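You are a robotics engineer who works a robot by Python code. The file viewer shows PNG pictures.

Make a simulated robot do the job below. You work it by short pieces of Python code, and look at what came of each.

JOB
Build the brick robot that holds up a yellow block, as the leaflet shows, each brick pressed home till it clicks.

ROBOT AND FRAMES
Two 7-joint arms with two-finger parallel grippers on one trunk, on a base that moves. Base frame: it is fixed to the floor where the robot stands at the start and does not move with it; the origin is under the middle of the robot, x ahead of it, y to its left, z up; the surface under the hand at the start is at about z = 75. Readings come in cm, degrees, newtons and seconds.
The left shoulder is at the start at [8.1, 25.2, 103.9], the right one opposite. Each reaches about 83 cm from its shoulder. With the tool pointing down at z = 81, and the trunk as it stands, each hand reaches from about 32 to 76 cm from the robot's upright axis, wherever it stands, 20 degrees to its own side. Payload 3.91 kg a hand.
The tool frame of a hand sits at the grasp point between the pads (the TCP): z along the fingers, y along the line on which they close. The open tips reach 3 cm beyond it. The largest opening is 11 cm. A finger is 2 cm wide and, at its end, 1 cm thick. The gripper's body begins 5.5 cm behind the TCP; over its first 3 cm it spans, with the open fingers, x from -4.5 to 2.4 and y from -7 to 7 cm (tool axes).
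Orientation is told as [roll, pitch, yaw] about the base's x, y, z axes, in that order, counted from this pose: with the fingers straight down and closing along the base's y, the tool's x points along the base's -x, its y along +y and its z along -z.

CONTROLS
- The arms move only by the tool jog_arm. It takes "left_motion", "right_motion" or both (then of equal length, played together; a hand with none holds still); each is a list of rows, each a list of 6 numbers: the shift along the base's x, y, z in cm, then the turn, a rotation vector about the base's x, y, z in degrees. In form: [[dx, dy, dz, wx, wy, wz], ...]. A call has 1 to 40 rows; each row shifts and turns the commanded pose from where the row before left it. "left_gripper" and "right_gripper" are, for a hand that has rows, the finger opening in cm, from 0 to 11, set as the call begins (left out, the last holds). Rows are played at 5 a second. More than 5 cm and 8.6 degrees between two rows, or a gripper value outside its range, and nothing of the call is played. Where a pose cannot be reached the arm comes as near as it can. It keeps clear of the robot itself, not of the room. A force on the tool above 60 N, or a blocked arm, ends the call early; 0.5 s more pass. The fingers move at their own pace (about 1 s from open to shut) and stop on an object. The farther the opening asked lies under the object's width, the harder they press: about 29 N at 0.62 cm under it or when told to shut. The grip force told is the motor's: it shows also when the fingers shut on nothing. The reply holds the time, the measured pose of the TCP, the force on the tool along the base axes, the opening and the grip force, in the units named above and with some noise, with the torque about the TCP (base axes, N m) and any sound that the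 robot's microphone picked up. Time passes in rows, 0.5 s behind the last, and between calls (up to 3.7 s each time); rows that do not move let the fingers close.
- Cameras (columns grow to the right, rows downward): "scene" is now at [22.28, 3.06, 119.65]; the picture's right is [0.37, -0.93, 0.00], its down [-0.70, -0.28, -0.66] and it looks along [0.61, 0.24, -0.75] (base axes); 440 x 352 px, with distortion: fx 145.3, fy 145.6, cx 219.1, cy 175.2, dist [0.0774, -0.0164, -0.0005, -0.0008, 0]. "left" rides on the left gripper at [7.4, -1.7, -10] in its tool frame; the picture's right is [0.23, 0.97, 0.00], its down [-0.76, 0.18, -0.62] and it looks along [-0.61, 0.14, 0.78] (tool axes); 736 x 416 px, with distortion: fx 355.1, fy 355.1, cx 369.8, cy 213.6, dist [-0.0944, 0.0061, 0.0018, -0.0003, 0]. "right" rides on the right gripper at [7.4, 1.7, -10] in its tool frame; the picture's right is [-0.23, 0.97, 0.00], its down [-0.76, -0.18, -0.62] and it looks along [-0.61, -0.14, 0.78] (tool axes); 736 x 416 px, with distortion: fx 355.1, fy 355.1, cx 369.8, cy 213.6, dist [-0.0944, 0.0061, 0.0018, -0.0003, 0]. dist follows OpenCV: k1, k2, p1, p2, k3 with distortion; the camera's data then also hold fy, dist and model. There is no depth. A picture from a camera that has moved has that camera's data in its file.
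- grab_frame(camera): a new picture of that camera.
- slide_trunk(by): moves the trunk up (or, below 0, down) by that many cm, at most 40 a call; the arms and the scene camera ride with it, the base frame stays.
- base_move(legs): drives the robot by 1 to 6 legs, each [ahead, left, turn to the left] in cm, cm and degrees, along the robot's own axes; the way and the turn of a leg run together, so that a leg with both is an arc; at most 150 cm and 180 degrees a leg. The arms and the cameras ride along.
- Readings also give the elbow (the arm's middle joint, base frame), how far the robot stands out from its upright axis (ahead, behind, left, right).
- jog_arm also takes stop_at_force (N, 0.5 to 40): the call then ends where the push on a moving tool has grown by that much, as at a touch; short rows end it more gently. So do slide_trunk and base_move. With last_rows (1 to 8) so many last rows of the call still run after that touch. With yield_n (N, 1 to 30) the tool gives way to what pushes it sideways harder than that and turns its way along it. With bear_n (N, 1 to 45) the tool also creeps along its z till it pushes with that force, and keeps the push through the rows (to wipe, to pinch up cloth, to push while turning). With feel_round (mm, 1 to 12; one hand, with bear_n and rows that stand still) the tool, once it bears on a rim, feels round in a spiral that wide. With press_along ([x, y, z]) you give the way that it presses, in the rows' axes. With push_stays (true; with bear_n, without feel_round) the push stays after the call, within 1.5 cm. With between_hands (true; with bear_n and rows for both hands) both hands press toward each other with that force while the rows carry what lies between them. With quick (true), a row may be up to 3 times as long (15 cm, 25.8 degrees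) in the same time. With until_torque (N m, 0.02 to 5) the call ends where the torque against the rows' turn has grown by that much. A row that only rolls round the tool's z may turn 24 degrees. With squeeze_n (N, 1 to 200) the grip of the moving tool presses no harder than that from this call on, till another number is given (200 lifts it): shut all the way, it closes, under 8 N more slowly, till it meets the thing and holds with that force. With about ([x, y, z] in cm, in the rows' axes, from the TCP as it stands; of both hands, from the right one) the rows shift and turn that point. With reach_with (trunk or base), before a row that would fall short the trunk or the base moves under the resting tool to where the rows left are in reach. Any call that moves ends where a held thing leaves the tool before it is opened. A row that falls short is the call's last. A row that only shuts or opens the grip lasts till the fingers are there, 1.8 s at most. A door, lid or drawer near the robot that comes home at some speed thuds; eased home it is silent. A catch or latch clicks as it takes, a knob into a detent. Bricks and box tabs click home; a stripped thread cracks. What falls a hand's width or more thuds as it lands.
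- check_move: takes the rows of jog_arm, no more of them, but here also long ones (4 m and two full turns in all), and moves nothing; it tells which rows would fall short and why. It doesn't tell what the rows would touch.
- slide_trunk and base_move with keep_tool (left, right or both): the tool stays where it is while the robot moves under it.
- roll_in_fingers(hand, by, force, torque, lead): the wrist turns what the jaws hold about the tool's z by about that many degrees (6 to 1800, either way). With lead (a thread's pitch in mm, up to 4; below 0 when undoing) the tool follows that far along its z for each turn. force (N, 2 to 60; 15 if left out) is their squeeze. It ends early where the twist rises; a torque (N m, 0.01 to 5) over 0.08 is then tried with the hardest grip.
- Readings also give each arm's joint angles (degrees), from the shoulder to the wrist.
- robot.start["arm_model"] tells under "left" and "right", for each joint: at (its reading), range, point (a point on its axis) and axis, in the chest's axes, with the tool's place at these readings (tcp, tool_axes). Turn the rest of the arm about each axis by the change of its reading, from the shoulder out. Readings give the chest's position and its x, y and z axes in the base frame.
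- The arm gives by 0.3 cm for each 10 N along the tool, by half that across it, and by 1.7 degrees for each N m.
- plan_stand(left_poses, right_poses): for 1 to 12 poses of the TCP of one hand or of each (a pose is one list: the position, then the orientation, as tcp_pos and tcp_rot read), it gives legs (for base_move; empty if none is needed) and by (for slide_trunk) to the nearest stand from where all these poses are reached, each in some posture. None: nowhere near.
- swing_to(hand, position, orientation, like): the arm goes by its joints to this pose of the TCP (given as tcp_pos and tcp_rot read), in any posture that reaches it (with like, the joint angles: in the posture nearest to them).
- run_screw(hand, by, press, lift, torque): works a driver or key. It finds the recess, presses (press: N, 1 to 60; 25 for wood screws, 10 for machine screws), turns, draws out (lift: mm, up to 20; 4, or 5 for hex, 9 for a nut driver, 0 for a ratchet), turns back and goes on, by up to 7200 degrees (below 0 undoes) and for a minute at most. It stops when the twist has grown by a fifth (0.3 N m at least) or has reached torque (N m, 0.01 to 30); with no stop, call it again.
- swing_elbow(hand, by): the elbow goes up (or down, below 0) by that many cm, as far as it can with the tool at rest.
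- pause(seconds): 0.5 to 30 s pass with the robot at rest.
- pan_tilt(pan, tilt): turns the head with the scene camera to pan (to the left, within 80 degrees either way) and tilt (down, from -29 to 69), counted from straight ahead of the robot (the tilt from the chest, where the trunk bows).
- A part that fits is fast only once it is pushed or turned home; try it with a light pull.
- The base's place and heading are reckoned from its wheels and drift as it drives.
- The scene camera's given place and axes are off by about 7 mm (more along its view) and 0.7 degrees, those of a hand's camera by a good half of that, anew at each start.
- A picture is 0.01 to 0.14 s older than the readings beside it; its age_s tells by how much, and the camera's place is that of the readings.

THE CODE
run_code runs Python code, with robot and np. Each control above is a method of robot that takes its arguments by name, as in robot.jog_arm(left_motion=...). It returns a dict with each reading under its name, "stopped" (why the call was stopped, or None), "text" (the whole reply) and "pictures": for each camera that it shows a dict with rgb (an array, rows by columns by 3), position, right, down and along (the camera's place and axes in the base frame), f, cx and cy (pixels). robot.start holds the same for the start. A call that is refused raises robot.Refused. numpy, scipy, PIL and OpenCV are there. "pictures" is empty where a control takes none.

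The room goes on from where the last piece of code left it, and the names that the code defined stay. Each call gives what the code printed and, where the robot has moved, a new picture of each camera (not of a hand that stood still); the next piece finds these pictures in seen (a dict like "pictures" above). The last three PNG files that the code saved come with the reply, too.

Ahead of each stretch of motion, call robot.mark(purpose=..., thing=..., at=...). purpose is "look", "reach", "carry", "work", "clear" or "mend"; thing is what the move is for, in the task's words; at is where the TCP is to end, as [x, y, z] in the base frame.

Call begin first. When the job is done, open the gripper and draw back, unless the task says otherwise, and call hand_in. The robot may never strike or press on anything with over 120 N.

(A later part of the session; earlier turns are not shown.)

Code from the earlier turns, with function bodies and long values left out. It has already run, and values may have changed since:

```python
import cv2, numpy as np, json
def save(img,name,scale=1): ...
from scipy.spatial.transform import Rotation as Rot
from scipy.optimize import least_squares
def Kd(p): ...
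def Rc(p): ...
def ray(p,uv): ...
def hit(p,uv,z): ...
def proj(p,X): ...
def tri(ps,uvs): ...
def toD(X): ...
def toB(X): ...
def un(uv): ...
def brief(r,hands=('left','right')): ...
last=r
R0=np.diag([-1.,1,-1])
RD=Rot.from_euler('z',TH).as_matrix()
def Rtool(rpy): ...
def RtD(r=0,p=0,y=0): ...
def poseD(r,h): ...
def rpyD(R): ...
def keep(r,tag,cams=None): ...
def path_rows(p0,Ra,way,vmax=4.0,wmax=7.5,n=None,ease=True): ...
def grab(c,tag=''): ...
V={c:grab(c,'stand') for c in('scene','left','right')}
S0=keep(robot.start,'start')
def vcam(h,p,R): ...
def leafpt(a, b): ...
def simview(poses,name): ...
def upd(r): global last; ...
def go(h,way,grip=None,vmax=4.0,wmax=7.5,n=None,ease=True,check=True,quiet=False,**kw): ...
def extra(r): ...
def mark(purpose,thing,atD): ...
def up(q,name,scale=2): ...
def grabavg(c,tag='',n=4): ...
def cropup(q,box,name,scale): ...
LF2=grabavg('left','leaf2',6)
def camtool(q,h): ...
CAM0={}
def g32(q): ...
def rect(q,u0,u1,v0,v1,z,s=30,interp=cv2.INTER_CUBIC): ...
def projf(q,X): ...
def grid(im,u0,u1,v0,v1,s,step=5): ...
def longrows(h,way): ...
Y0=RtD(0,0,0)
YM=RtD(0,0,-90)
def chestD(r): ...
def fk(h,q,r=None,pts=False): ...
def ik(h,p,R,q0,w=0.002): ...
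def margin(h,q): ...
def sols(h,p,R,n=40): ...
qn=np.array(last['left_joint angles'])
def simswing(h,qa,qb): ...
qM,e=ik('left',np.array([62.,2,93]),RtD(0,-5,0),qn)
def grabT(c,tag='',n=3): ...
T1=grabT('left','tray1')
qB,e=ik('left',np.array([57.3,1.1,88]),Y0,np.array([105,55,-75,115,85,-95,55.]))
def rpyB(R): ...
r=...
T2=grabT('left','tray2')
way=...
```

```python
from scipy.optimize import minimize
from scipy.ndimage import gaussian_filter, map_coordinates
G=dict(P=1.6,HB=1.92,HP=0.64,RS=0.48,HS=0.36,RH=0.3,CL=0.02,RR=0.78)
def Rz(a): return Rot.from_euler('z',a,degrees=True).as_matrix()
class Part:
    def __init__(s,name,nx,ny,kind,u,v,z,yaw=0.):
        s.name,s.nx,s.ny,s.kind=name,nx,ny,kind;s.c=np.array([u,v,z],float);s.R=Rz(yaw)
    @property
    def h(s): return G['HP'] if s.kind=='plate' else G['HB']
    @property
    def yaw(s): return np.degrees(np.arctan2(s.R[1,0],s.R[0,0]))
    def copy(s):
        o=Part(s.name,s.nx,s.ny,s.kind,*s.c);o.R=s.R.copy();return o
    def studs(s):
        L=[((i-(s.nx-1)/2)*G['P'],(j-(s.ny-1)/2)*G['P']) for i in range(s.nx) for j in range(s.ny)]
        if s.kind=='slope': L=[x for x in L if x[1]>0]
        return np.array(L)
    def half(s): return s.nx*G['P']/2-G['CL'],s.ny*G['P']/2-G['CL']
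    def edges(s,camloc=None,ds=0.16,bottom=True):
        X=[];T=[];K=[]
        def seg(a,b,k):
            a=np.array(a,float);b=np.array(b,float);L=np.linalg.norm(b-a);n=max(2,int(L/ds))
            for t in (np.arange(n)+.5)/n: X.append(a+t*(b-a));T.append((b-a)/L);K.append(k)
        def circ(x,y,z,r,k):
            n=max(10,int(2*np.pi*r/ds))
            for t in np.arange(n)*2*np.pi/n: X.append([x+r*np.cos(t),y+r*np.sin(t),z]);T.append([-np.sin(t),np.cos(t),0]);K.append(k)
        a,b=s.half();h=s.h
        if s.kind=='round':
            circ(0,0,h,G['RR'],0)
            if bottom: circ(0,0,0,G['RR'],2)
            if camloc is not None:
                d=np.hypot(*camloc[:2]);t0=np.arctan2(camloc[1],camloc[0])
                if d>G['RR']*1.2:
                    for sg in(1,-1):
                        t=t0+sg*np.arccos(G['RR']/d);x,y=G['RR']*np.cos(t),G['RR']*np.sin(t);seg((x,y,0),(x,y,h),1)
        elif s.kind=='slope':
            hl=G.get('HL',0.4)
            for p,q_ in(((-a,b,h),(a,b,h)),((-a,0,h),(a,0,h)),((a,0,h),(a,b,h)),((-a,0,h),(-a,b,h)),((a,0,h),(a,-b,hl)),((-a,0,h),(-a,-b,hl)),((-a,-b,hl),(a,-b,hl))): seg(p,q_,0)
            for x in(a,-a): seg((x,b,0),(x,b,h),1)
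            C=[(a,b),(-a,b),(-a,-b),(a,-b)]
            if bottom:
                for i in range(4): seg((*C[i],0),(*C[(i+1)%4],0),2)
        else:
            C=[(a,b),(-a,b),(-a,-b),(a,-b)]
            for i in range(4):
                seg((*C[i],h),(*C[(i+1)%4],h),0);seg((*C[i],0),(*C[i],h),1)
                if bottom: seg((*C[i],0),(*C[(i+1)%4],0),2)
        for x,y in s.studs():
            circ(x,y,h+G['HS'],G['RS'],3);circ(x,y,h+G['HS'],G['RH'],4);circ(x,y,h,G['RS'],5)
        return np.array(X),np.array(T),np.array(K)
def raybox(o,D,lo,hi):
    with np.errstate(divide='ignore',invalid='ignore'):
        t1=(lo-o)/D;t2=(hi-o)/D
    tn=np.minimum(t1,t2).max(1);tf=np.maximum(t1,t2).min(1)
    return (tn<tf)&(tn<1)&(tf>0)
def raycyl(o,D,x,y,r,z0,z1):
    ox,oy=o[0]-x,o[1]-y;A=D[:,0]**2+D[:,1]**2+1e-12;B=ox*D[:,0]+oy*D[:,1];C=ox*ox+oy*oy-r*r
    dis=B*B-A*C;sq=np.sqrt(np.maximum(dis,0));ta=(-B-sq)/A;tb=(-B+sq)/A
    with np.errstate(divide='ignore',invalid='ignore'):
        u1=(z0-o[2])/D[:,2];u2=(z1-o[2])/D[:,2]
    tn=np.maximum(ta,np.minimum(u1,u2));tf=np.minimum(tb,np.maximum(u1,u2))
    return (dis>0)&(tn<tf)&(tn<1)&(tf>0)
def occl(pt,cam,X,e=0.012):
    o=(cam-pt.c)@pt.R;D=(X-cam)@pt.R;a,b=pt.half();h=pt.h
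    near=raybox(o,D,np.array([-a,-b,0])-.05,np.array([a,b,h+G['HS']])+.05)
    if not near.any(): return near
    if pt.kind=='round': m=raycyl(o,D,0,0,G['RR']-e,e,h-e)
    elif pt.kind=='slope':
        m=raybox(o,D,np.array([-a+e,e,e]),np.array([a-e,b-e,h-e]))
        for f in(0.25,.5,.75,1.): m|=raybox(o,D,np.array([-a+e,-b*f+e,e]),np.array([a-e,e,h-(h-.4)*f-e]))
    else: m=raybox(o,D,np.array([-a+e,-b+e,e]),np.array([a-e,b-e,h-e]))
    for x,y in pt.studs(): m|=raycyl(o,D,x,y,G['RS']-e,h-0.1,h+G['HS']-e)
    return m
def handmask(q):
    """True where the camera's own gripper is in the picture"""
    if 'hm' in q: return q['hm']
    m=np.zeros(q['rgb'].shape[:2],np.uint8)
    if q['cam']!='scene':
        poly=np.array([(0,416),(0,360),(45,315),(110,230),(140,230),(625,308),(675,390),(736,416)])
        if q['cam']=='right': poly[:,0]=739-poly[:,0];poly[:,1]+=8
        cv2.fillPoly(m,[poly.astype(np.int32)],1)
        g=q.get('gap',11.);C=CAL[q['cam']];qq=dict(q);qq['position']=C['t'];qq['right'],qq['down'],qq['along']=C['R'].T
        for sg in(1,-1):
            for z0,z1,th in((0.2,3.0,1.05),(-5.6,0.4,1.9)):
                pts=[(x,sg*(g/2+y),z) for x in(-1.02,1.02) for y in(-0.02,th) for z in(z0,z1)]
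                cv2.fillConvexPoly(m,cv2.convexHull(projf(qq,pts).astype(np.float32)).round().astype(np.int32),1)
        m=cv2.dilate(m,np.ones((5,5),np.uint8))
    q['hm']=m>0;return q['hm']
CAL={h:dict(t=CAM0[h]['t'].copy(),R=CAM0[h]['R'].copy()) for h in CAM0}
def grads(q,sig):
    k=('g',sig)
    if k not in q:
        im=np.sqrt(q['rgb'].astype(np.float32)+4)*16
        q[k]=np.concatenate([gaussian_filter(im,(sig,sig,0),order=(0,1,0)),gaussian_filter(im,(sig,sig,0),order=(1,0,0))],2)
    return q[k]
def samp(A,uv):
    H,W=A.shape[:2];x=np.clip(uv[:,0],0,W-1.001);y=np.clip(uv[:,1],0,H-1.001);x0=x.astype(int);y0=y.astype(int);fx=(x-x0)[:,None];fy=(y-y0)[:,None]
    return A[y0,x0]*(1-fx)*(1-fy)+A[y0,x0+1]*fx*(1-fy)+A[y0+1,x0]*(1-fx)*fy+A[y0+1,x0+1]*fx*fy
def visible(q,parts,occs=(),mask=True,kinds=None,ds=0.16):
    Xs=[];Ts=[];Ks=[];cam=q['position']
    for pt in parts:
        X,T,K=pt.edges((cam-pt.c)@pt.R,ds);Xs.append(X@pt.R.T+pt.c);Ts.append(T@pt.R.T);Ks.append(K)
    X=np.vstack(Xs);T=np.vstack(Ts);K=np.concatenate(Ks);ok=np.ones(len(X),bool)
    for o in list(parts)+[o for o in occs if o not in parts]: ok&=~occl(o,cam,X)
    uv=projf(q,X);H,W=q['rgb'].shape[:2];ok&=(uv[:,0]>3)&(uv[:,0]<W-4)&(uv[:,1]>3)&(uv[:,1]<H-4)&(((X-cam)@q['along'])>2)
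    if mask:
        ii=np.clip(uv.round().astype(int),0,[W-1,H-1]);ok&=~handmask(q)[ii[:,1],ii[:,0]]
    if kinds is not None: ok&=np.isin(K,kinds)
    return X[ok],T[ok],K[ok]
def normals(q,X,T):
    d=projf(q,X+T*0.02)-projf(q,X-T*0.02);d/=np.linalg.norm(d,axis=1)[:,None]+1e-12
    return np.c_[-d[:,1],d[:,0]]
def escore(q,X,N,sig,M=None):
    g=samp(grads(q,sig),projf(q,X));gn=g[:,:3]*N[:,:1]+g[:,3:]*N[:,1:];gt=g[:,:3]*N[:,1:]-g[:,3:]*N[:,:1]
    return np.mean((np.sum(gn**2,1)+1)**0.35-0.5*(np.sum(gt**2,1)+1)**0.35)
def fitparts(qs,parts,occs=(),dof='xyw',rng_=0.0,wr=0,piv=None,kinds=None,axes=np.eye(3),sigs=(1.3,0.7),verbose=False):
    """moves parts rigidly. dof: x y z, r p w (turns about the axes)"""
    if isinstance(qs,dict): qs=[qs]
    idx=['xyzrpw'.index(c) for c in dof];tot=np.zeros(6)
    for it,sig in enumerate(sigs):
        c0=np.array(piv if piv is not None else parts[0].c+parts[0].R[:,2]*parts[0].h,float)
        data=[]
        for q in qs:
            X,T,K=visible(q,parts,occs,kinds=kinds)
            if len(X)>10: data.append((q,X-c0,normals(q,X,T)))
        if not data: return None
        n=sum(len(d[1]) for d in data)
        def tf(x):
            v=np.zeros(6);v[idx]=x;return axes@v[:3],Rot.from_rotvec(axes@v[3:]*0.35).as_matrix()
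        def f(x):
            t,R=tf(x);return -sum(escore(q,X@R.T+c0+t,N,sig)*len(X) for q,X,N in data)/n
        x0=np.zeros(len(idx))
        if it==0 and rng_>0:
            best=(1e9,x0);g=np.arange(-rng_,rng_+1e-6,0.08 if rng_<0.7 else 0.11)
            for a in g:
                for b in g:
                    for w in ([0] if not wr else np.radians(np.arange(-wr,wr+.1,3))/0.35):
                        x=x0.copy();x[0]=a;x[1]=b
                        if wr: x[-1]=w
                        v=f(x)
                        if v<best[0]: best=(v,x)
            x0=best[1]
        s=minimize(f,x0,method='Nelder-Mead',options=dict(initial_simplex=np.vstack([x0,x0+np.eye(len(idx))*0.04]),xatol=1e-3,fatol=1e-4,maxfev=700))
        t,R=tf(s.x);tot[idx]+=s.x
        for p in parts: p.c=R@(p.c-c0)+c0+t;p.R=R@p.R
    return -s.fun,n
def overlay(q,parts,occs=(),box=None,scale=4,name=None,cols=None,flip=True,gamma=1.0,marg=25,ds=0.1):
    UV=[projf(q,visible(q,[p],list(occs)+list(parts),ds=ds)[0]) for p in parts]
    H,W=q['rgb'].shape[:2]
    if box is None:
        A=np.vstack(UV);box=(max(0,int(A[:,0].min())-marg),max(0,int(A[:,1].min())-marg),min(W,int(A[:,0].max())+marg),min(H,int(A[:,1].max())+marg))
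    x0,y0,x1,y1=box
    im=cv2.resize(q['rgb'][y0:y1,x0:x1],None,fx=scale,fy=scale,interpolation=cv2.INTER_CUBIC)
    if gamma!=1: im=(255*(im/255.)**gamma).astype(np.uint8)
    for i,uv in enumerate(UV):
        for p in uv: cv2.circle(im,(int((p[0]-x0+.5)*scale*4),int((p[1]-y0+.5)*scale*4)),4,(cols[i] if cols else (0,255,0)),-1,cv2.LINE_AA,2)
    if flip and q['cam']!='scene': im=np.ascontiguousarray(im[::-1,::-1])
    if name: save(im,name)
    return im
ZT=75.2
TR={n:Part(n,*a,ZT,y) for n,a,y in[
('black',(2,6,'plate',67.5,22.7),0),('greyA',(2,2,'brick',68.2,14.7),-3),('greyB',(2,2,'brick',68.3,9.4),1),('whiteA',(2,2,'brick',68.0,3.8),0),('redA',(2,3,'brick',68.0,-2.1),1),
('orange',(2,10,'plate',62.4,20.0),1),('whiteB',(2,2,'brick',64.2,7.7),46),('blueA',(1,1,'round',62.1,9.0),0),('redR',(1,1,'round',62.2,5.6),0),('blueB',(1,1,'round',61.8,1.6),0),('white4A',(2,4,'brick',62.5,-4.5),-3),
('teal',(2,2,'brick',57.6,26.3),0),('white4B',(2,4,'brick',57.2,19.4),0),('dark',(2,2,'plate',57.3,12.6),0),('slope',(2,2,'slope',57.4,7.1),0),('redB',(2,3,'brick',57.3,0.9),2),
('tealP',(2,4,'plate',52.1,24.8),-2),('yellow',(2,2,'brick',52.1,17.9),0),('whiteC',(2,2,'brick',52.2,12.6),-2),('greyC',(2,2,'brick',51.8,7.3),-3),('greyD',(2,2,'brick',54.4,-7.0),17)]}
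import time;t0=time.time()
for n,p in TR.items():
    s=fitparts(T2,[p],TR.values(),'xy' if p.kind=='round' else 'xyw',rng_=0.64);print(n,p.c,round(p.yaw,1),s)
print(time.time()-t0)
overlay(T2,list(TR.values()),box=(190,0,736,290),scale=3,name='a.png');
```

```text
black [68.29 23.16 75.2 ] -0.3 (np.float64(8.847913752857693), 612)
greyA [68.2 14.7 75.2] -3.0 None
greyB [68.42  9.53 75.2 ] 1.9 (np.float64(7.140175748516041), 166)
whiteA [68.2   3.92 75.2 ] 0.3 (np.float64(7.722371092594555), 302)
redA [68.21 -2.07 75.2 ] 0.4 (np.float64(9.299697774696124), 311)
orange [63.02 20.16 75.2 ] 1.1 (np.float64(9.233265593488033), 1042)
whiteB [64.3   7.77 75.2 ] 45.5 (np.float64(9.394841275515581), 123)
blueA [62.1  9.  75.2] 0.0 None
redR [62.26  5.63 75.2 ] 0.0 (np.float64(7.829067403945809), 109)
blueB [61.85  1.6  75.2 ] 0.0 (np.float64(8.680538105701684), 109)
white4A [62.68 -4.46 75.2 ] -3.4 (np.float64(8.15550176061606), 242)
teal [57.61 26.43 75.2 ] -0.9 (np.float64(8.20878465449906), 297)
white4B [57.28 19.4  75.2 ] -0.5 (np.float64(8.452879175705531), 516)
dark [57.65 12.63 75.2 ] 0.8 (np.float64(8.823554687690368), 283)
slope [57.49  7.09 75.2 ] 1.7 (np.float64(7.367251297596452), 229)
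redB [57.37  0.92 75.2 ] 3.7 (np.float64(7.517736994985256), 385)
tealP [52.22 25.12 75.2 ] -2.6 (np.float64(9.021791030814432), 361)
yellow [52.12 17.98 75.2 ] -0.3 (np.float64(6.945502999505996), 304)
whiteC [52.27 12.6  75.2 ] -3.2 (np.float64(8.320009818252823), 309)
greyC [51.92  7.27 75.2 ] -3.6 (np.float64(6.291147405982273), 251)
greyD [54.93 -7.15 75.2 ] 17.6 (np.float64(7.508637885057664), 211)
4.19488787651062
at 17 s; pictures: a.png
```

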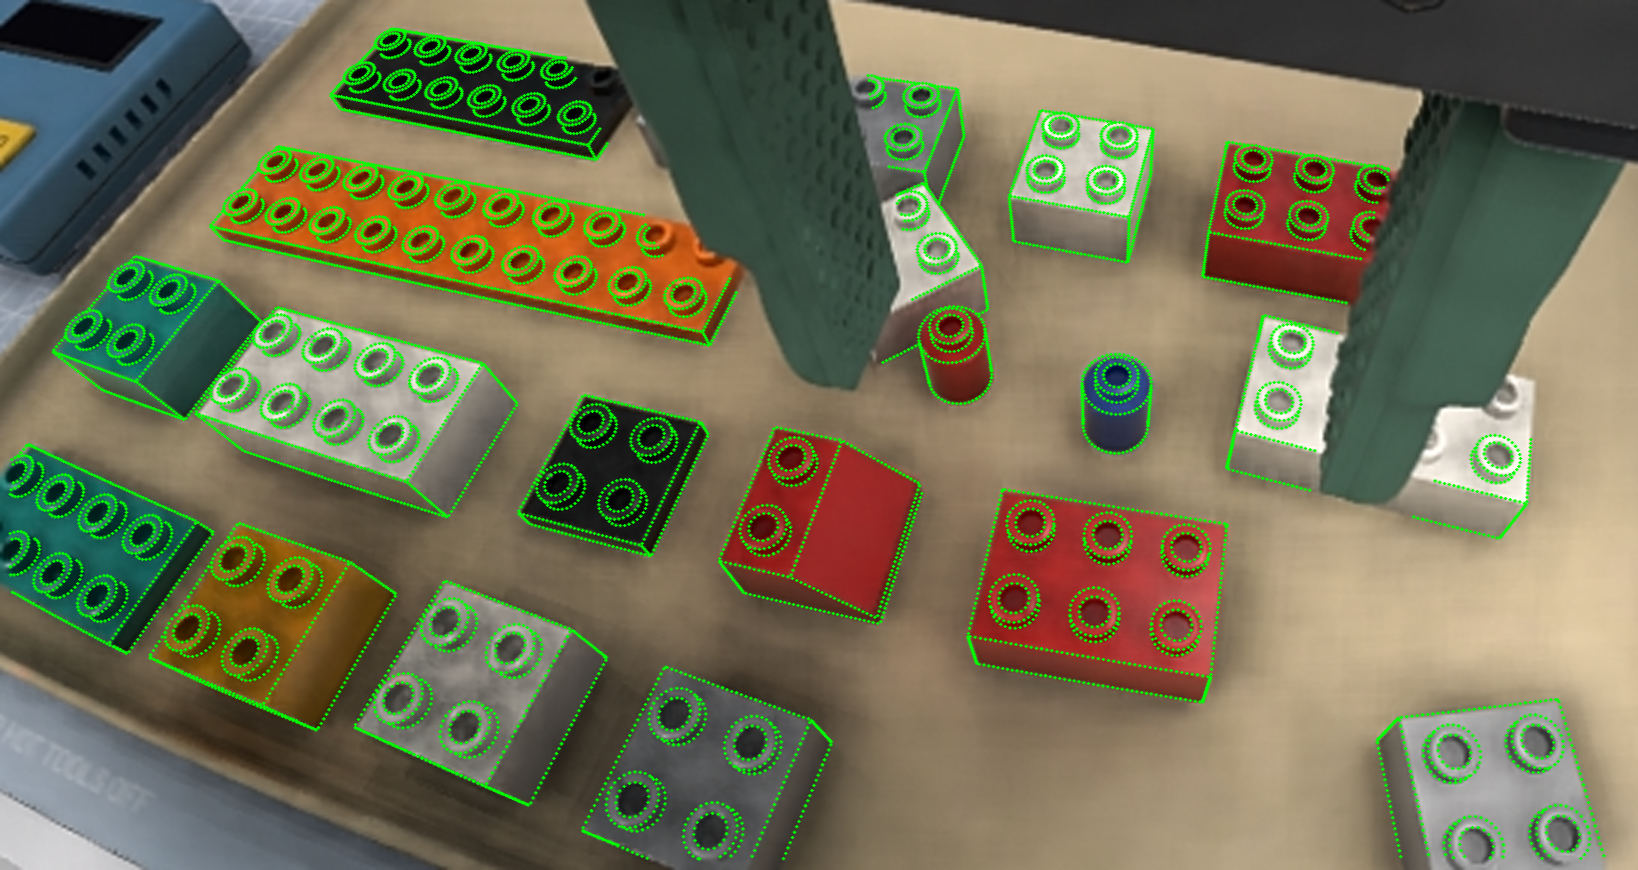

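```python
def edgefind(q,X,T,w=1.6,sig=0.7):
    uv=projf(q,X);N=normals(q,X,T);ss=np.arange(-w,w+1e-6,0.2);Gd=grads(q,sig);E=[]
    for s in ss:
        g=samp(Gd,uv+N*s);gn=g[:,:3]*N[:,:1]+g[:,3:]*N[:,1:];E.append(np.sqrt(np.sum(gn**2,1)))
    E=np.array(E).T;i=E.argmax(1);ok=(i>0)&(i<len(ss)-1);i=np.clip(i,1,len(ss)-2);a=np.arange(len(X))
    e0,e1,e2=E[a,i-1],E[a,i],E[a,i+1];d=0.5*(e0-e2)/(e0-2*e1+e2-1e-9);off=ss[i]+0.2*np.clip(d,-1,1)
    g=samp(Gd,uv+N*off[:,None]);gt=np.linalg.norm(g[:,:3]*N[:,1:]-g[:,3:]*N[:,:1],axis=1)
    ok&=(e1>2.5)&(gt<0.6*e1)
    return uv+N*off[:,None],N,ok,np.sqrt(np.minimum(e1,14)/14)
def setcam(q,pos,R):
    q['position']=np.array(pos);q['right'],q['down'],q['along']=R.T
def camfit(q,parts,occs=(),iters=4,w=(2.5,2,1.6,1.6),prior=None,kinds=(0,1,2,3,4)):
    """returns a copy of q with its pose fitted to the parts"""
    q=dict(q)
    for it in range(iters):
        X,T,K=visible(q,parts,occs,kinds=kinds);uv,N,ok,wt=edgefind(q,X,T,w[min(it,len(w)-1)]);X,uv,N,wt=X[ok],uv[ok],N[ok],wt[ok]
        p0=q['position'].copy();Ra=Rc(q);q2=dict(q)
        def res(x):
            setcam(q2,p0+x[:3],Rot.from_rotvec(x[3:]/20).as_matrix()@Ra);return np.sum((projf(q2,X)-uv)*N,1)*wt
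        s=least_squares(res,np.zeros(6),loss='soft_l1',f_scale=0.4);res(s.x);q=q2
    q['rms']=np.sqrt(np.mean(s.fun**2));q['nfit']=len(X)
    return q
def bundle(qs,parts,iters=4,geo=(),kinds=(0,1,2,3,4)):
    parts=list(parts)
    for it in range(iters):
        obs=[]
        for j,q in enumerate(qs):
            for i,p in enumerate(parts):
                X,T,K=visible(q,[p],parts,kinds=kinds,ds=0.25)
                if len(X)<15: continue
                uv,N,ok,wt=edgefind(q,X,T,2.0 if it==0 else 1.5)
                if ok.sum()<10: continue
                Xl=(X[ok]-p.c)@p.R;K=K[ok]
                # derivatives of local points with the sizes
                dv={g:np.zeros_like(Xl) for g in('HB','HP','RS','HS','RH','CL','RR')}
                st=p.studs();sc=st[np.argmin(np.linalg.norm(Xl[:,None,:2]-st[None],axis=2),1)];rad=Xl[:,:2]-sc;rad/=np.linalg.norm(rad,axis=1)[:,None]+1e-9
                dv['HP' if p.kind=='plate' else 'HB'][:,2]=np.minimum(Xl[:,2]/p.h,1)
                dv['HS'][(K==3)|(K==4),2]=1
                m=(K==3)|(K==5);dv['RS'][m,:2]=rad[m];dv['RH'][K==4,:2]=rad[K==4];m=K<3
                if p.kind=='round': dv['RR'][m,:2]=rad[m]
                else:
                    a,b=p.half();dv['CL'][m,0]=-Xl[m,0]/a;dv['CL'][m,1]=-Xl[m,1]/b
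                obs.append((j,i,Xl,uv[ok],N[ok],wt[ok],dv))
        nq,npt=len(qs),len(parts);q2=[dict(q) for q in qs];Ras=[Rc(q) for q in qs]
        def res(x):
            xc=x[:6*nq].reshape(-1,6);xp=x[6*nq:6*nq+3*npt].reshape(-1,3);xg=x[6*nq+3*npt:]
            for j in range(nq): setcam(q2[j],qs[j]['position']+xc[j,:3],Rot.from_rotvec(xc[j,3:]/20).as_matrix()@Ras[j])
            out=[]
            for j,i,Xl,uv,N,wt,dv in obs:
                Y=Xl+sum(dv[g]*v for g,v in zip(geo,xg));p=parts[i]
                out.append(np.sum((projf(q2[j],Y@(Rz(xp[i,2]*20)@p.R).T+p.c+[xp[i,0],xp[i,1],0])-uv)*N,1)*wt)
            return np.concatenate(out+[xp.ravel()*0.5,xg*0.5])
        s=least_squares(res,np.zeros(6*nq+3*npt+len(geo)),loss='soft_l1',f_scale=0.4,max_nfev=8);res(s.x)
        for j in range(nq): setcam(qs[j],q2[j]['position'],Rc(q2[j]))
        xp=s.x[6*nq:6*nq+3*npt].reshape(-1,3)
        for p,d in zip(parts,xp):
            p.c[:2]+=d[:2]
            if p.kind!='round': p.R=Rz(d[2]*20)@p.R
        for g,v in zip(geo,s.x[6*nq+3*npt:]): G[g]+=v
        print(it,np.sqrt(np.mean(s.fun**2)),len(s.fun),{k:round(v,3) for k,v in G.items()})
def aligncam(q,parts,occs=(),r=0.64):
    cp=[p.copy() for p in parts];c0=np.mean([p.c for p in cp],0)
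    a=cp[0].copy();fitparts(q,cp,[],'xyw',rng_=r,piv=c0,sigs=(1.3,))
    R=cp[0].R@a.R.T;t=cp[0].c-R@a.c;q=dict(q);setcam(q,R.T@(q['position']-t),R.T@Rc(q));return camfit(q,parts,occs)
t0=time.time()
for n,p in TR.items():
    if n in('greyA','blueA'): fitparts(T1,[p],TR.values(),'xy' if p.kind=='round' else 'xyw',rng_=0.48)
V['left']['gap']=11;S0['left']['gap']=11
B=[aligncam(q,list(TR.values())) for q in(T1,T2,V['left'],S0['left'])]
print([(q['rms'],q['nfit']) for q in B],time.time()-t0)
bundle(B,TR.values(),4,geo=('HB','HP','RS','HS','RH','CL','RR'));print(time.time()-t0)
for q,o in zip(B,(T1,T2,V['left'],S0['left'])):
    print(q['position']-o['position'],np.degrees(Rot.from_matrix(Rc(q)@Rc(o).T).as_rotvec()))
for n,p in TR.items(): print(n,p.c,round(p.yaw,1))
overlay(B[0],list(TR.values()),box=(160,0,690,240),scale=3,name='a.png');
```

```text
[(np.float64(0.538281650338252), 3808), (np.float64(0.5191722237201033), 4155), (np.float64(0.6455532294736442), 3859), (np.float64(0.6648543047204991), 3916)] 9.213706493377686
0 0.6577020739321616 11127 {'P': 1.6, 'HB': np.float64(1.853), 'HP': np.float64(0.546), 'RS': np.float64(0.425), 'HS': np.float64(0.385), 'RH': np.float64(0.289), 'CL': np.float64(0.027), 'RR': np.float64(0.752)}
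1 0.5315438426273791 10628 {'P': 1.6, 'HB': np.float64(1.865), 'HP': np.float64(0.544), 'RS': np.float64(0.391), 'HS': np.float64(0.378), 'RH': np.float64(0.286), 'CL': np.float64(0.027), 'RR': np.float64(0.75)}
2 0.5390091474306741 10908 {'P': 1.6, 'HB': np.float64(1.867), 'HP': np.float64(0.545), 'RS': np.float64(0.327), 'HS': np.float64(0.4), 'RH': np.float64(0.284), 'CL': np.float64(0.026), 'RR': np.float64(0.75)}
3 0.49640089289530553 11939 {'P': 1.6, 'HB': np.float64(1.864), 'HP': np.float64(0.557), 'RS': np.float64(0.283), 'HS': np.float64(0.441), 'RH': np.float64(0.279), 'CL': np.float64(0.026), 'RR': np.float64(0.75)}
60.778112173080444
[ 0.17 -0.19  0.08] [0.33 0.15 0.21]
[ 0.07 -0.13  0.03] [0.19 0.17 0.12]
[ 0.14 -0.22  0.03] [0.32 0.1  0.32]
[-0.24  0.24  0.03] [ 0.29 -0.22  0.9 ]
black [68.3  23.23 75.2 ] -0.6
greyA [68.33 14.78 75.2 ] -4.6
greyB [68.41  9.5  75.2 ] 2.2
whiteA [68.17  3.9  75.2 ] 0.2
redA [68.18 -2.08 75.2 ] 0.3
orange [63.01 20.2  75.2 ] 1.2
whiteB [64.3   7.73 75.2 ] 45.8
blueA [62.17  8.99 75.2 ] 0.0
redR [62.25  5.56 75.2 ] 0.0
blueB [61.85  1.56 75.2 ] 0.0
white4A [62.69 -4.5  75.2 ] -3.3
teal [57.59 26.53 75.2 ] -0.7
white4B [57.27 19.43 75.2 ] -0.4
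dark [57.64 12.63 75.2 ] 1.0
slope [57.49  7.06 75.2 ] 1.5
redB [57.36  0.88 75.2 ] 3.8
tealP [52.18 25.2  75.2 ] -2.6
yellow [52.09 17.98 75.2 ] -0.1
whiteC [52.25 12.58 75.2 ] -3.0
greyC [51.91  7.24 75.2 ] -3.5
greyD [54.94 -7.19 75.2 ] 17.2
at 17 s; pictures: a.png
```

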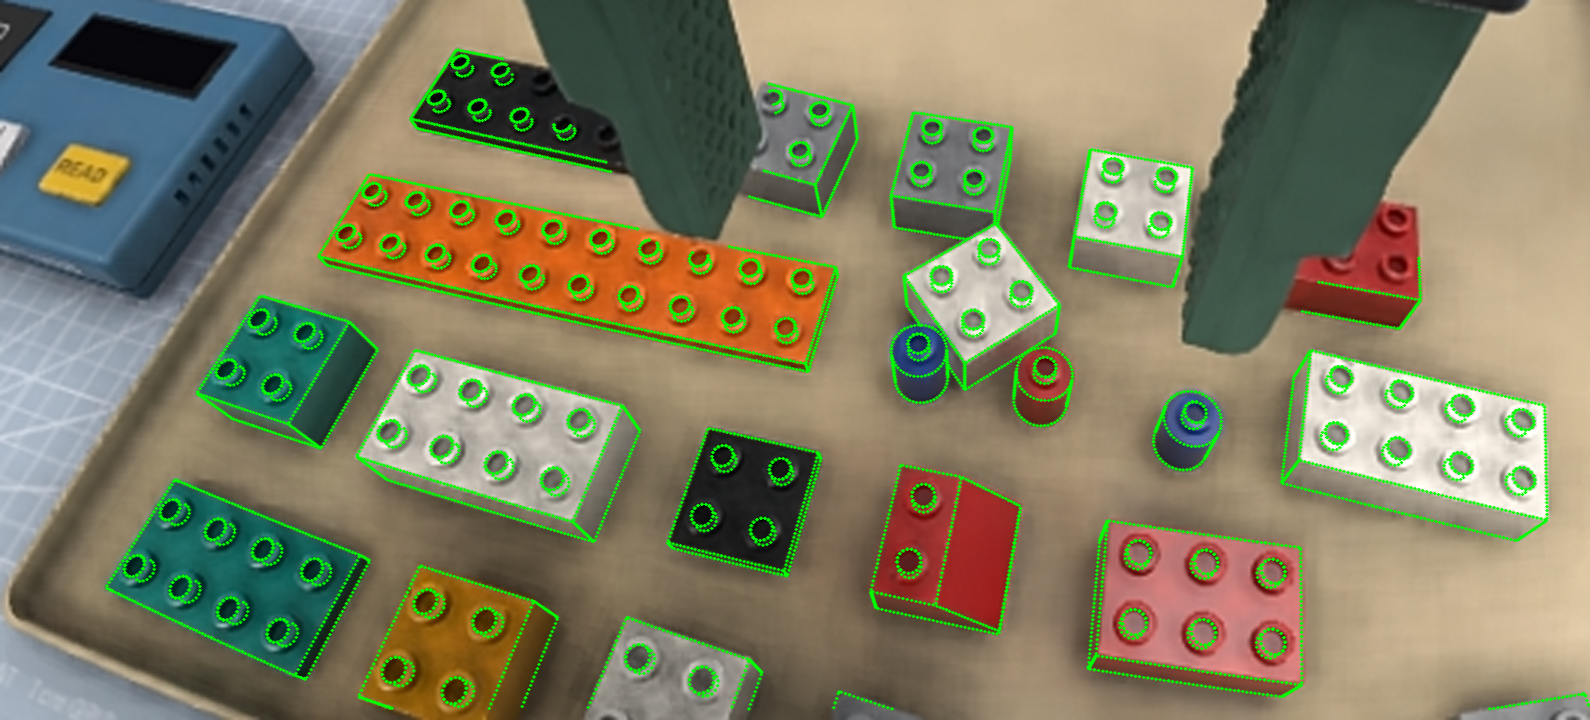

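```python
G.update(HB=1.92,HP=0.64,RS=0.47,HS=0.37,RH=0.28,CL=0.025,RR=0.76)
def toolcam(q,h='left'):
    qq=dict(q);setcam(qq,CAL[h]['t'],CAL[h]['R']);return qq
def fingview(q,gap,box,scale=8,h='left'):
    qq=toolcam(q,h);x0,y0,x1,y1=box
    im=cv2.resize(q['rgb'][y0:y1,x0:x1],None,fx=scale,fy=scale,interpolation=cv2.INTER_CUBIC);im=(255*(im/255.)**0.7).astype(np.uint8)
    for sg in(1,-1):
        y=sg*gap/2
        for pl in([(1,y,-5),(1,y,3),(-1,y,3),(-1,y,-5)],[(1,y,3),(1,y+sg,3),(1,y+sg,0)]):
            uv=projf(qq,pl);pp=((uv-[x0,y0]+.5)*scale).astype(np.int32);cv2.polylines(im,[pp],False,(255,0,255),1,cv2.LINE_AA)
    return im
a=fingview(T1,6.47,(215,105,315,235),7);b=fingview(T1,6.47,(425,145,525,275),7)
save(np.hstack([a,b]),'a.png')
a=fingview(LF2,11,(150,95,250,225),7);b=fingview(LF2,11,(470,155,570,285),7)
save(np.hstack([a,b]),'b.png')
```

```text
at 17 s; pictures: a.png, b.png
```

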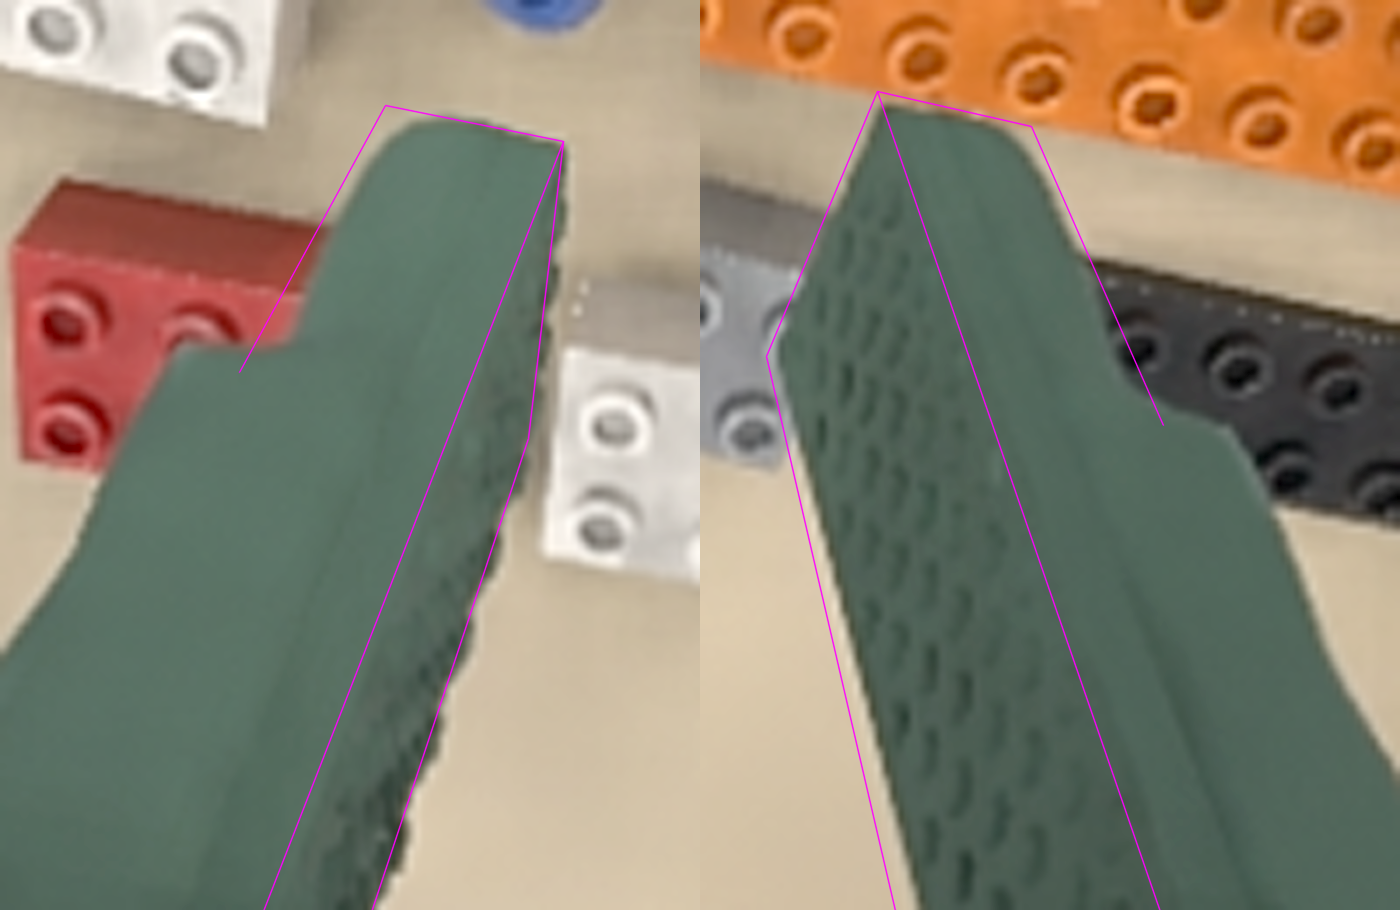

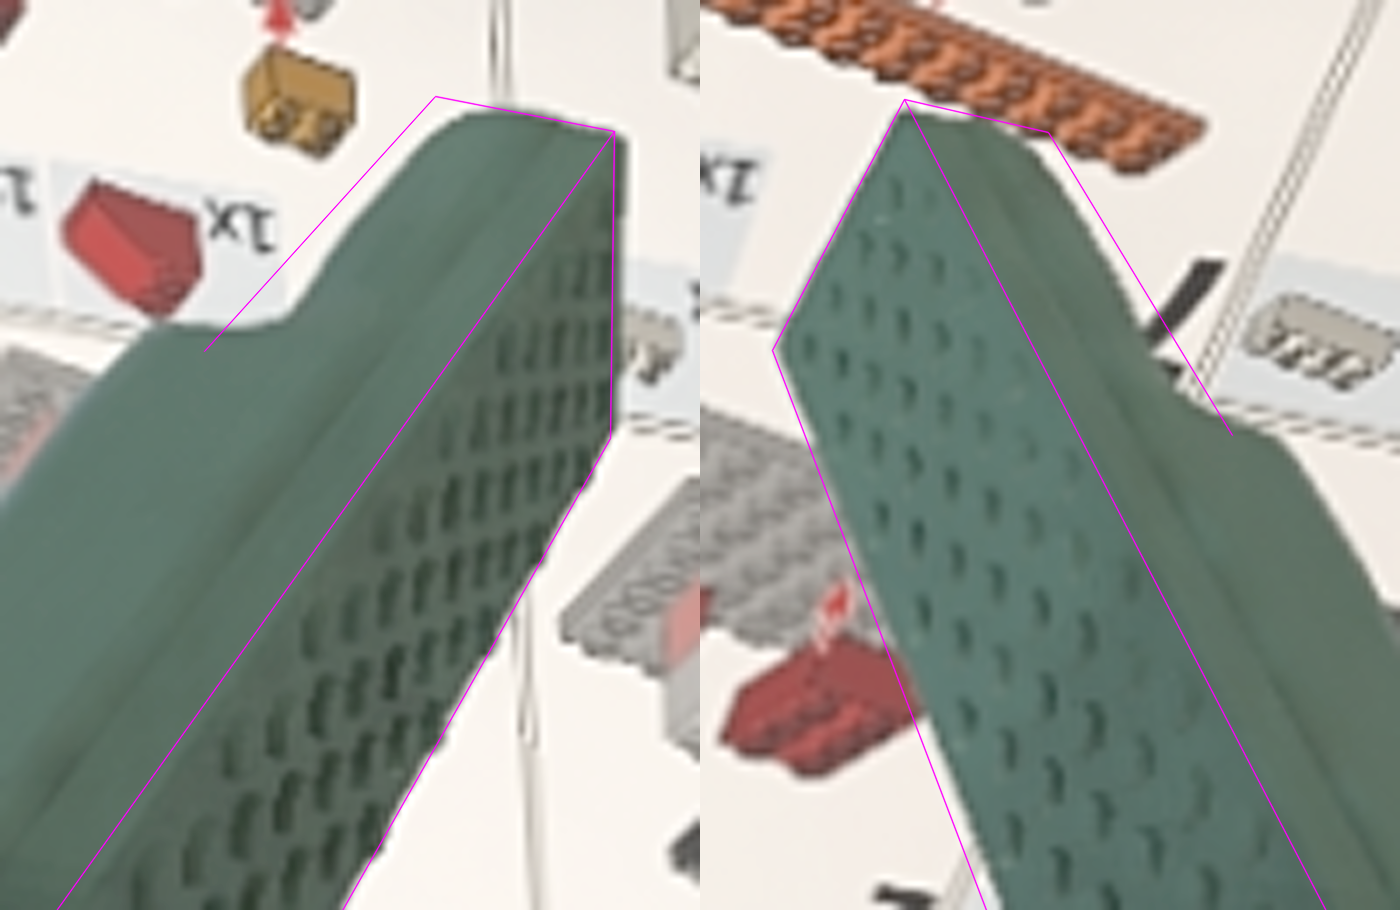

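```python
def bytcp(q):
    h=q['cam'];p,R=q['tcp'];q=dict(q);setcam(q,p+R@CAL[h]['t'],R@CAL[h]['R']);return q
def tcpof(q):
    h=q['cam'];R=Rc(q)@CAL[h]['R'].T;return q['position']-R@CAL[h]['t'],R
B=[camfit(q,list(TR.values()),iters=3,w=(1.5,)) for q in B[:3]]
for q,o in zip(B,(T1['tcp'],T2['tcp'],(toD([45.93,36.08,106.4])[0],RtD(0,-.1,.1)))):
    p,R=tcpof(q);print(p,rpyD(R),'read',o[0],rpyD(o[1]),'diff',p-o[0],'tip diff',p+3*R[:,2]-o[0]-3*o[1][:,2])
np.set_printoptions(precision=1,suppress=True,linewidth=170)
print(last['right_joint angles'])
qr=np.array(last['right_joint angles'])
for p,R in(([65.7,-52,86],RtD(0,-45,90)),([65.7,-44,84],RtD(0,-80,90)),([58,-44,84],RtD(0,-80,45)),([52,-46,86],RtD(0,-55,45)),([58,-42,84],RtD(90,0,135)@Rz(0))):
    print(p,rpyD(R),R[:,2])
    for q in sorted(sols('right',p,R,24),key=lambda q:-margin('right',q).min())[:5]: print('  ',q,'m',margin('right',q).min().round(),'elbow',fk('right',q,pts=True)[2][3])
np.set_printoptions(precision=2,suppress=True,linewidth=170)
```

```text
[58.05  6.83 94.03] [ 0.35 -0.08 -0.3 ] read [58.01  7.06 94.04] [ 0.  -0.2 -0.4] diff [ 0.04 -0.24 -0.01] tip diff [ 0.03 -0.22 -0.01]
[57.36  0.87 88.09] [0.26 0.32 0.14] read [57.27  1.1  88.04] [-0.1  0.4 -0. ] diff [ 0.09 -0.22  0.05] tip diff [ 0.09 -0.2   0.05]
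[ 56.29  15.99 106.66] [0.48 0.37 0.38] read [ 56.1   16.25 106.4 ] [ 0.  -0.1  0.1] diff [ 0.19 -0.26  0.26] tip diff [ 0.17 -0.24  0.26]
[143.9, 10.5, -73.2, 77.7, -73.7, 113.3, -106.5]
[65.7, -52, 86] [  0. -45.  90.] [ 0.   0.7 -0.7]
   [102.8  64.  -69.4 100.4 120.  -68.7 -61.9] m 44.0 elbow [ 38.8 -80.4  98.2]
   [105.3  64.4 -72.7 100.4 121.2 -67.7 -62.6] m 43.0 elbow [ 38.8 -80.5  98.8]
   [ 90.4  60.9 -52.5 100.4 113.6 -75.  -58.6] m 40.0 elbow [ 38.7 -79.6  94.9]
   [ 78.5  54.  -33.9 100.4 -74.7  84.4 124.8] m 31.0 elbow [ 38.9 -77.7  90.3]
   [ 78.4  53.9 -33.7 100.4 105.2 -84.6 -55.1] m 30.0 elbow [ 38.9 -77.6  90.2]
[65.7, -44, 84] [ -0. -80.  90.] [ 0.   1.  -0.2]
   [ 92.9  58.2 -75.5  95.5 -21.7  52.1  84.4] m 48.0 elbow [ 40.  -78.5  93.8]
   [102.5  58.9 -88.6  95.5 -13.   50.5  77.8] m 48.0 elbow [ 40.8 -78.7  96.3]
   [105.1  58.9 -92.3  95.5 -10.6  50.2  76. ] m 48.0 elbow [ 41.1 -78.7  96.9]
   [ 70.7  50.3 -42.4  95.4 135.5 -61.1 -79.3] m 28.0 elbow [ 37.9 -76.   86.5]
   [-43.3 130.   41.6  95.5  25.2  53.   48.4] m 17.0 elbow [ 45.3 -75.9 106.3]
[58, -44, 84] [  0. -80.  45.] [ 0.7  0.7 -0.2]
   [-52.2 108.8  46.1 139.  124.3  32.6 -56.4] m 5.0 elbow [ 35.3 -82.6 102.2]
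   [-45.  111.6  37.6 139.  122.2  35.9 -52.5] m 5.0 elbow [ 36.6 -82.  103.8]
   [-43.5 112.3  35.7 139.  121.8  36.7 -51.6] m 5.0 elbow [ 36.9 -81.9 104.2]
   [-43.2 112.5  35.4 139.  121.7  36.9 -51.5] m 5.0 elbow [ 37.  -81.8 104.2]
   [  29.6   59.5  -22.3  139.  -150.5   18.3 -158.6] m 5.0 elbow [ 23.9 -79.9  85.4]
[52, -46, 86] [  0. -55.  45.] [ 0.6  0.6 -0.6]
[58, -42, 84] [ 90.   0. 135.] [-0.7 -0.7 -0. ]
at 17 s; pictures: none, as the robot has not moved
```

```python
for p in TR.values(): p.c+=np.array([-0.07,0.21,-0.03])
def Rside(a,sg=1,dip=0):
    a=np.radians(a);d=np.radians(dip);z=np.array([np.cos(a)*np.cos(d),np.sin(a)*np.cos(d),-np.sin(d)]);x=sg*np.array([np.sin(a),-np.cos(a),0]);return np.stack([x,np.cross(z,x),z],1)
np.set_printoptions(precision=1,suppress=True,linewidth=170)
for sg in(1,-1):
    for p,R in(([56,-53,86],Rside(45,sg)),([63.7,-28,85.5],Rside(10,sg)),([65.7,-42.4,85.5],Rside(80,sg))):
        print(sg,p)
        for q in sorted(sols('right',p,R,30),key=lambda q:-margin('right',q).min())[:6]: print('  ',q,'m',margin('right',q).min().round(),'elbow',fk('right',q,pts=True)[2][3],'dq',np.abs(q-qr).max().round())
np.set_printoptions(precision=2,suppress=True,linewidth=170)
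```

```text
1 [56, -53, 86]
   [  10.2   28.8   19.7  134.3   99.1  -42.8 -144.3] m 10.0 elbow [ 13.5 -68.7  76. ] dq 173.0
   [  14.9   18.    23.9  134.3   93.7  -55.2 -142.5] m 10.0 elbow [ 14.8 -63.2  72.9] dq 169.0
   [  27.7   -4.4   35.8  134.3   84.6  -82.6 -142.9] m 10.0 elbow [ 21.2 -51.   70. ] dq 196.0
   [ -29.6   85.9   24.6  134.4 -112.4  -25.5   82.5] m 10.0 elbow [ 22.7 -85.1 100.5] dq 189.0
   [ -15.5  129.   -13.2  134.4   91.7   70.9 -108.3] m 10.0 elbow [ 39.8 -78.  114.5] dq 165.0
   [-34.1  86.5  28.8 134.4  68.3  26.1 -98. ] m 10.0 elbow [ 22.9 -85.1 100.8] dq 178.0
1 [63.7, -28, 85.5]
   [ 45.6   9.3 -52.  124.  131.5  58.1 140.4] m 20.0 elbow [ 30.9 -54.8  71.3] dq 247.0
   [ 86.8  23.1 -91.1 124.1 -37.1 -89.5  -5.8] m 20.0 elbow [ 47.7 -62.   84.2] dq 203.0
   [ 76.9  22.5 -81.6 124.1 -41.1 -83.3 -13.4] m 20.0 elbow [ 44.4 -61.7  80.4] dq 197.0
   [ 69.6  21.1 -74.7 124.1 -43.5 -78.4 -18.9] m 20.0 elbow [ 41.8 -61.   77.8] dq 192.0
   [ 66.6  20.3 -71.8 124.1 -44.4 -76.2 -21.3] m 20.0 elbow [ 40.6 -60.6  76.8] dq 189.0
   [ 56.2  16.  -61.9 124.1 -47.  -67.9 -29.7] m 20.0 elbow [ 36.1 -58.4  73.7] dq 181.0
1 [65.7, -42.4, 85.5]
   [ 50.7  29.4 -10.1 102.3 -66.8  66.   24.3] m 42.0 elbow [ 33.7 -67.6  76.3] dq 131.0
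   [ 60.9  48.6 -35.1 102.3 -41.5  47.8   8.8] m 42.0 elbow [ 35.2 -75.6  83.8] dq 115.0
   [ 62.6  50.1 -38.1 102.3 -38.6  46.5   6.7] m 42.0 elbow [ 35.4 -76.1  84.6] dq 113.0
   [ 65.4  52.2 -42.7 102.3 -34.1  44.7   3.3] m 42.0 elbow [ 35.8 -76.8  85.8] dq 110.0
   [ 65.8  52.5 -43.4 102.3 -33.5  44.5   2.9] m 42.0 elbow [ 35.9 -76.9  86. ] dq 109.0
   [ 68.9  54.3 -48.1 102.3 -29.   43.1  -0.5] m 42.0 elbow [ 36.3 -77.5  87.2] dq 106.0
-1 [56, -53, 86]
   [  2.3  49.5  13.5 134.3 119.1 -21.   21.5] m 10.0 elbow [ 13.9 -77.6  83.9] dq 193.0
   [ 13.8  20.3  22.9 134.3  94.8 -52.5  37.3] m 10.0 elbow [ 14.4 -64.4  73.5] dq 168.0
   [ 34.9 -13.1  42.7 134.3  80.6 -94.6  35.6] m 10.0 elbow [ 25.1 -46.2  70.6] dq 208.0
   [ 23.4   2.   31.8 134.3  87.2 -74.5  37.7] m 10.0 elbow [ 18.8 -54.5  70.3] dq 188.0
   [ -15.6   81.4   13.2  134.4 -119.2  -20.9  -91.9] m 10.0 elbow [ 21.1 -84.8  98.4] dq 160.0
   [ -36.4   86.8   31.   134.4 -111.3  -26.4  -98.3] m 10.0 elbow [ 23.  -85.1 100.9] dq 180.0
-1 [63.7, -28, 85.5]
   [ 44.    8.  -50.5 124.1 131.4  56.5 -41.3] m 20.0 elbow [ 30.1 -54.1  71. ] dq 205.0
   [ 55.7  15.8 -61.4 124.1 132.8  67.4 -30.2] m 20.0 elbow [ 35.9 -58.3  73.5] dq 207.0
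   [ 61.7  18.6 -67.1 124.1 134.2  72.4 -25.2] m 20.0 elbow [ 38.5 -59.7  75.3] dq 208.0
   [ 64.9  19.7 -70.2 124.1 135.1  74.9 -22.6] m 20.0 elbow [ 39.9 -60.3  76.3] dq 209.0
   [ 82.4  23.1 -87.  124.1 141.   86.8  -9.2] m 20.0 elbow [ 46.3 -62.   82.5] dq 215.0
   [ 43.4   7.5 -49.8 124.1 -48.5 -55.8 137.9] m 20.0 elbow [ 29.8 -53.8  70.9] dq 244.0
-1 [65.7, -42.4, 85.5]
   [ 52.6  36.1 -17.2 102.3 120.4 -59.4  20.6] m 42.0 elbow [ 33.9 -70.6  78.4] dq 194.0
   [ 52.5  35.8 -16.8 102.3 120.1 -59.7  20.7] m 42.0 elbow [ 33.9 -70.5  78.3] dq 194.0
   [ 116.2   59.2 -111.6  102.3   23.2   41.6  137.9] m 34.0 elbow [ 41.5 -78.9  99.7] dq 244.0
   [ 50.8   6.4  10.6 102.3  93.5 -90.1  30.1] m 25.0 elbow [ 34.8 -56.   72.7] dq 203.0
   [ 126.7   56.1 -126.1  102.3   34.7   45.   129.1] m 21.0 elbow [ 43.1 -78.  102.6] dq 236.0
   [  49.6   19.2   -0.6  102.3  -76.1   76.4 -152. ] m 20.0 elbow [ 33.8 -62.7  74. ] dq 94.0
at 17 s; pictures: none, as the robot has not moved
```

```python
PLATE=Part('base',6,8,'plate',66.0,-33.7,75.0,0.)
print(fitparts(V['right'],[PLATE],[],'xyw',rng_=0.64),PLATE.c,PLATE.yaw)
for p,R in(([60,-54,87],RtD(0,-52,55)),([62,-55,87],RtD(0,-52,70)),([57,-51,88],RtD(0,-50,45))):
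    rows=path_rows(*poseD(last,'right'),[(p,R)])
    print(p,len(rows),robot.check_move(right_motion=rows)['text'])
    np.set_printoptions(precision=1)
    for q in sorted(sols('right',p,R,20),key=lambda q:np.abs(q-qr).max())[:4]: print('  ',q,'m',margin('right',q).min().round(),'elbow',fk('right',q,pts=True)[2][3],'dq',np.abs(q-qr).max().round())
np.set_printoptions(precision=2)
```

```text
(np.float64(4.288994050598865), 2153) [ 65.88 -33.84  75.  ] 0.7383821547063584
[60, -54, 87] 12 right hand would fall short: row 11, 12 (row 11: joint 7 at its end (1 is at the shoulder); short by 2.3 cm and 5.0 degrees; another posture of the arm reaches the last pose; with reach_with the robot looks for a place from which the rows are in reach)
   [   8.6  134.9   -9.1  129.5 -115.9  -19.7 -150.3] m 12.0 elbow [ 35.  -75.6 123.1] dq 135.0
   [ 39.9  75.   -7.4 129.5  93.  -48.4 -19.4] m 15.0 elbow [ 26.3 -83.8  94.8] dq 167.0
   [ 47.5  81.7 -18.7 129.5  96.4 -41.2 -20.2] m 15.0 elbow [ 26.6 -84.6  98.5] dq 170.0
   [ 58.8  84.6 -31.7 129.5  98.3 -37.8 -20.9] m 15.0 elbow [ 26.7 -84.7 100.2] dq 172.0
[62, -55, 87] 14 right hand would fall short: row 10, 11, 12, 13, 14 (row 10: joint 7 at its end (1 is at the shoulder); short by 0.8 cm and 2.0 degrees; another posture of the arm reaches the last pose; with reach_with the robot looks for a place from which the rows are in reach)
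   [   2.   135.5   -4.4  116.3 -147.2  -34.  -128. ] m 12.0 elbow [ 37.4 -75.2 121.8] dq 147.0
   [  0.9 142.4  -8.6 116.4  44.9  38.7  42.2] m 5.0 elbow [ 39.1 -72.4 123.7] dq 149.0
   [  1.1 141.4  -8.  116.4  43.3  37.9  43.5] m 6.0 elbow [ 38.8 -72.8 123.5] dq 150.0
   [  1.3 140.2  -7.3 116.4  41.3  37.   45.1] m 7.0 elbow [ 38.5 -73.3 123.2] dq 152.0
[57, -51, 88] 11 every row is in reach
   [  40.1   75.8   -7.8  142.5 -108.3   51.  -169.1] m 1.0 elbow [ 26.3 -83.9  95.2] dq 104.0
   [  38.    68.8   -2.7  142.5 -108.4   58.  -172. ] m 0.0 elbow [ 26.3 -82.7  91.5] dq 106.0
   [  15.1  114.6    0.9  142.5 -132.    14.  -131.4] m 1.0 elbow [ 29.8 -82.  115.6] dq 129.0
   [ 13.1 105.2   7.  142.5  63.1 -22.5  30.3] m 1.0 elbow [ 28.4 -83.8 110.8] dq 137.0
at 17 s; pictures: scene
```

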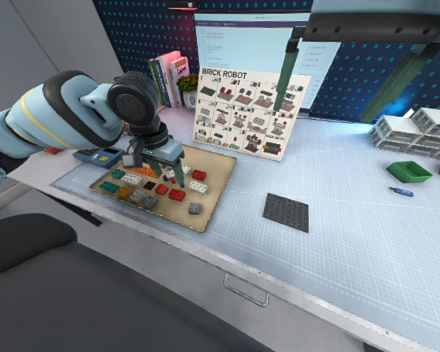

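```python
b_,p_=1.92,0.64
# name: (nx,ny,kind, u,v in studs, z over the base plate's top)
SPEC={'footL':(3,2,'brick',-.5,2,0),'footR':(3,2,'brick',-.5,-2,0),'legL':(2,2,'brick',0,2,b_),'legR':(2,2,'brick',0,-2,b_),
'hip':(2,6,'plate',0,0,2*b_),'bodyL':(2,2,'brick',0,2,2*b_+p_),'bodyM':(2,2,'brick',0,0,2*b_+p_),'bodyR':(2,2,'brick',0,-2,2*b_+p_),
'chest':(2,4,'brick',0,0,3*b_+p_),'arms':(2,10,'plate',0,0,4*b_+p_),'handL':(2,2,'brick',0,4,4*b_+2*p_),'handR':(2,2,'brick',0,-4,4*b_+2*p_),'neck':(2,2,'plate',0,0,4*b_+2*p_),
'jaw':(2,4,'brick',0,0,4*b_+3*p_),'block':(2,2,'brick',0,4,5*b_+2*p_),'claw':(2,2,'slope',0,-4,5*b_+2*p_),
'eyeL':(1,1,'round',-.5,1.5,5*b_+3*p_),'eyeR':(1,1,'round',-.5,-1.5,5*b_+3*p_),'face':(2,2,'brick',0,0,5*b_+3*p_),'cap':(2,4,'plate',0,0,6*b_+3*p_),'antenna':(1,1,'round',.5,.5,6*b_+4*p_)}
def slot(n,base=None):
    base=base or PLATE;nx,ny,k,a,b,z=SPEC[n];p=Part(n,nx,ny,k,*(base.c+base.R@[a*1.6,b*1.6,z+p_]));p.R=base.R.copy();return p
ALL=[PLATE]+[slot(n) for n in SPEC]
ims=[]
for p,R in(([59,-53,87.5],RtD(0,-50,48)@Rz(15)),([58,-52,88],RtD(0,-50,42)@Rz(25))):
    q=dict(V['right']);q['tcp']=(np.array(p,float),R);q['gap']=11;q=bytcp(q)
    ims.append(overlay(q,ALL,box=(0,0,736,416),scale=1,ds=0.25))
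    rows=path_rows(*poseD(last,'right'),[(p,R)]);print(len(rows),robot.check_move(right_motion=rows)['text'],q['position'])
save(np.vstack(ims),'a.png')
```

```text
10 every row is in reach [ 48.35 -59.52  88.79]
10 every row is in reach [ 46.32 -56.23  89.84]
at 17 s; pictures: scene, a.png
```

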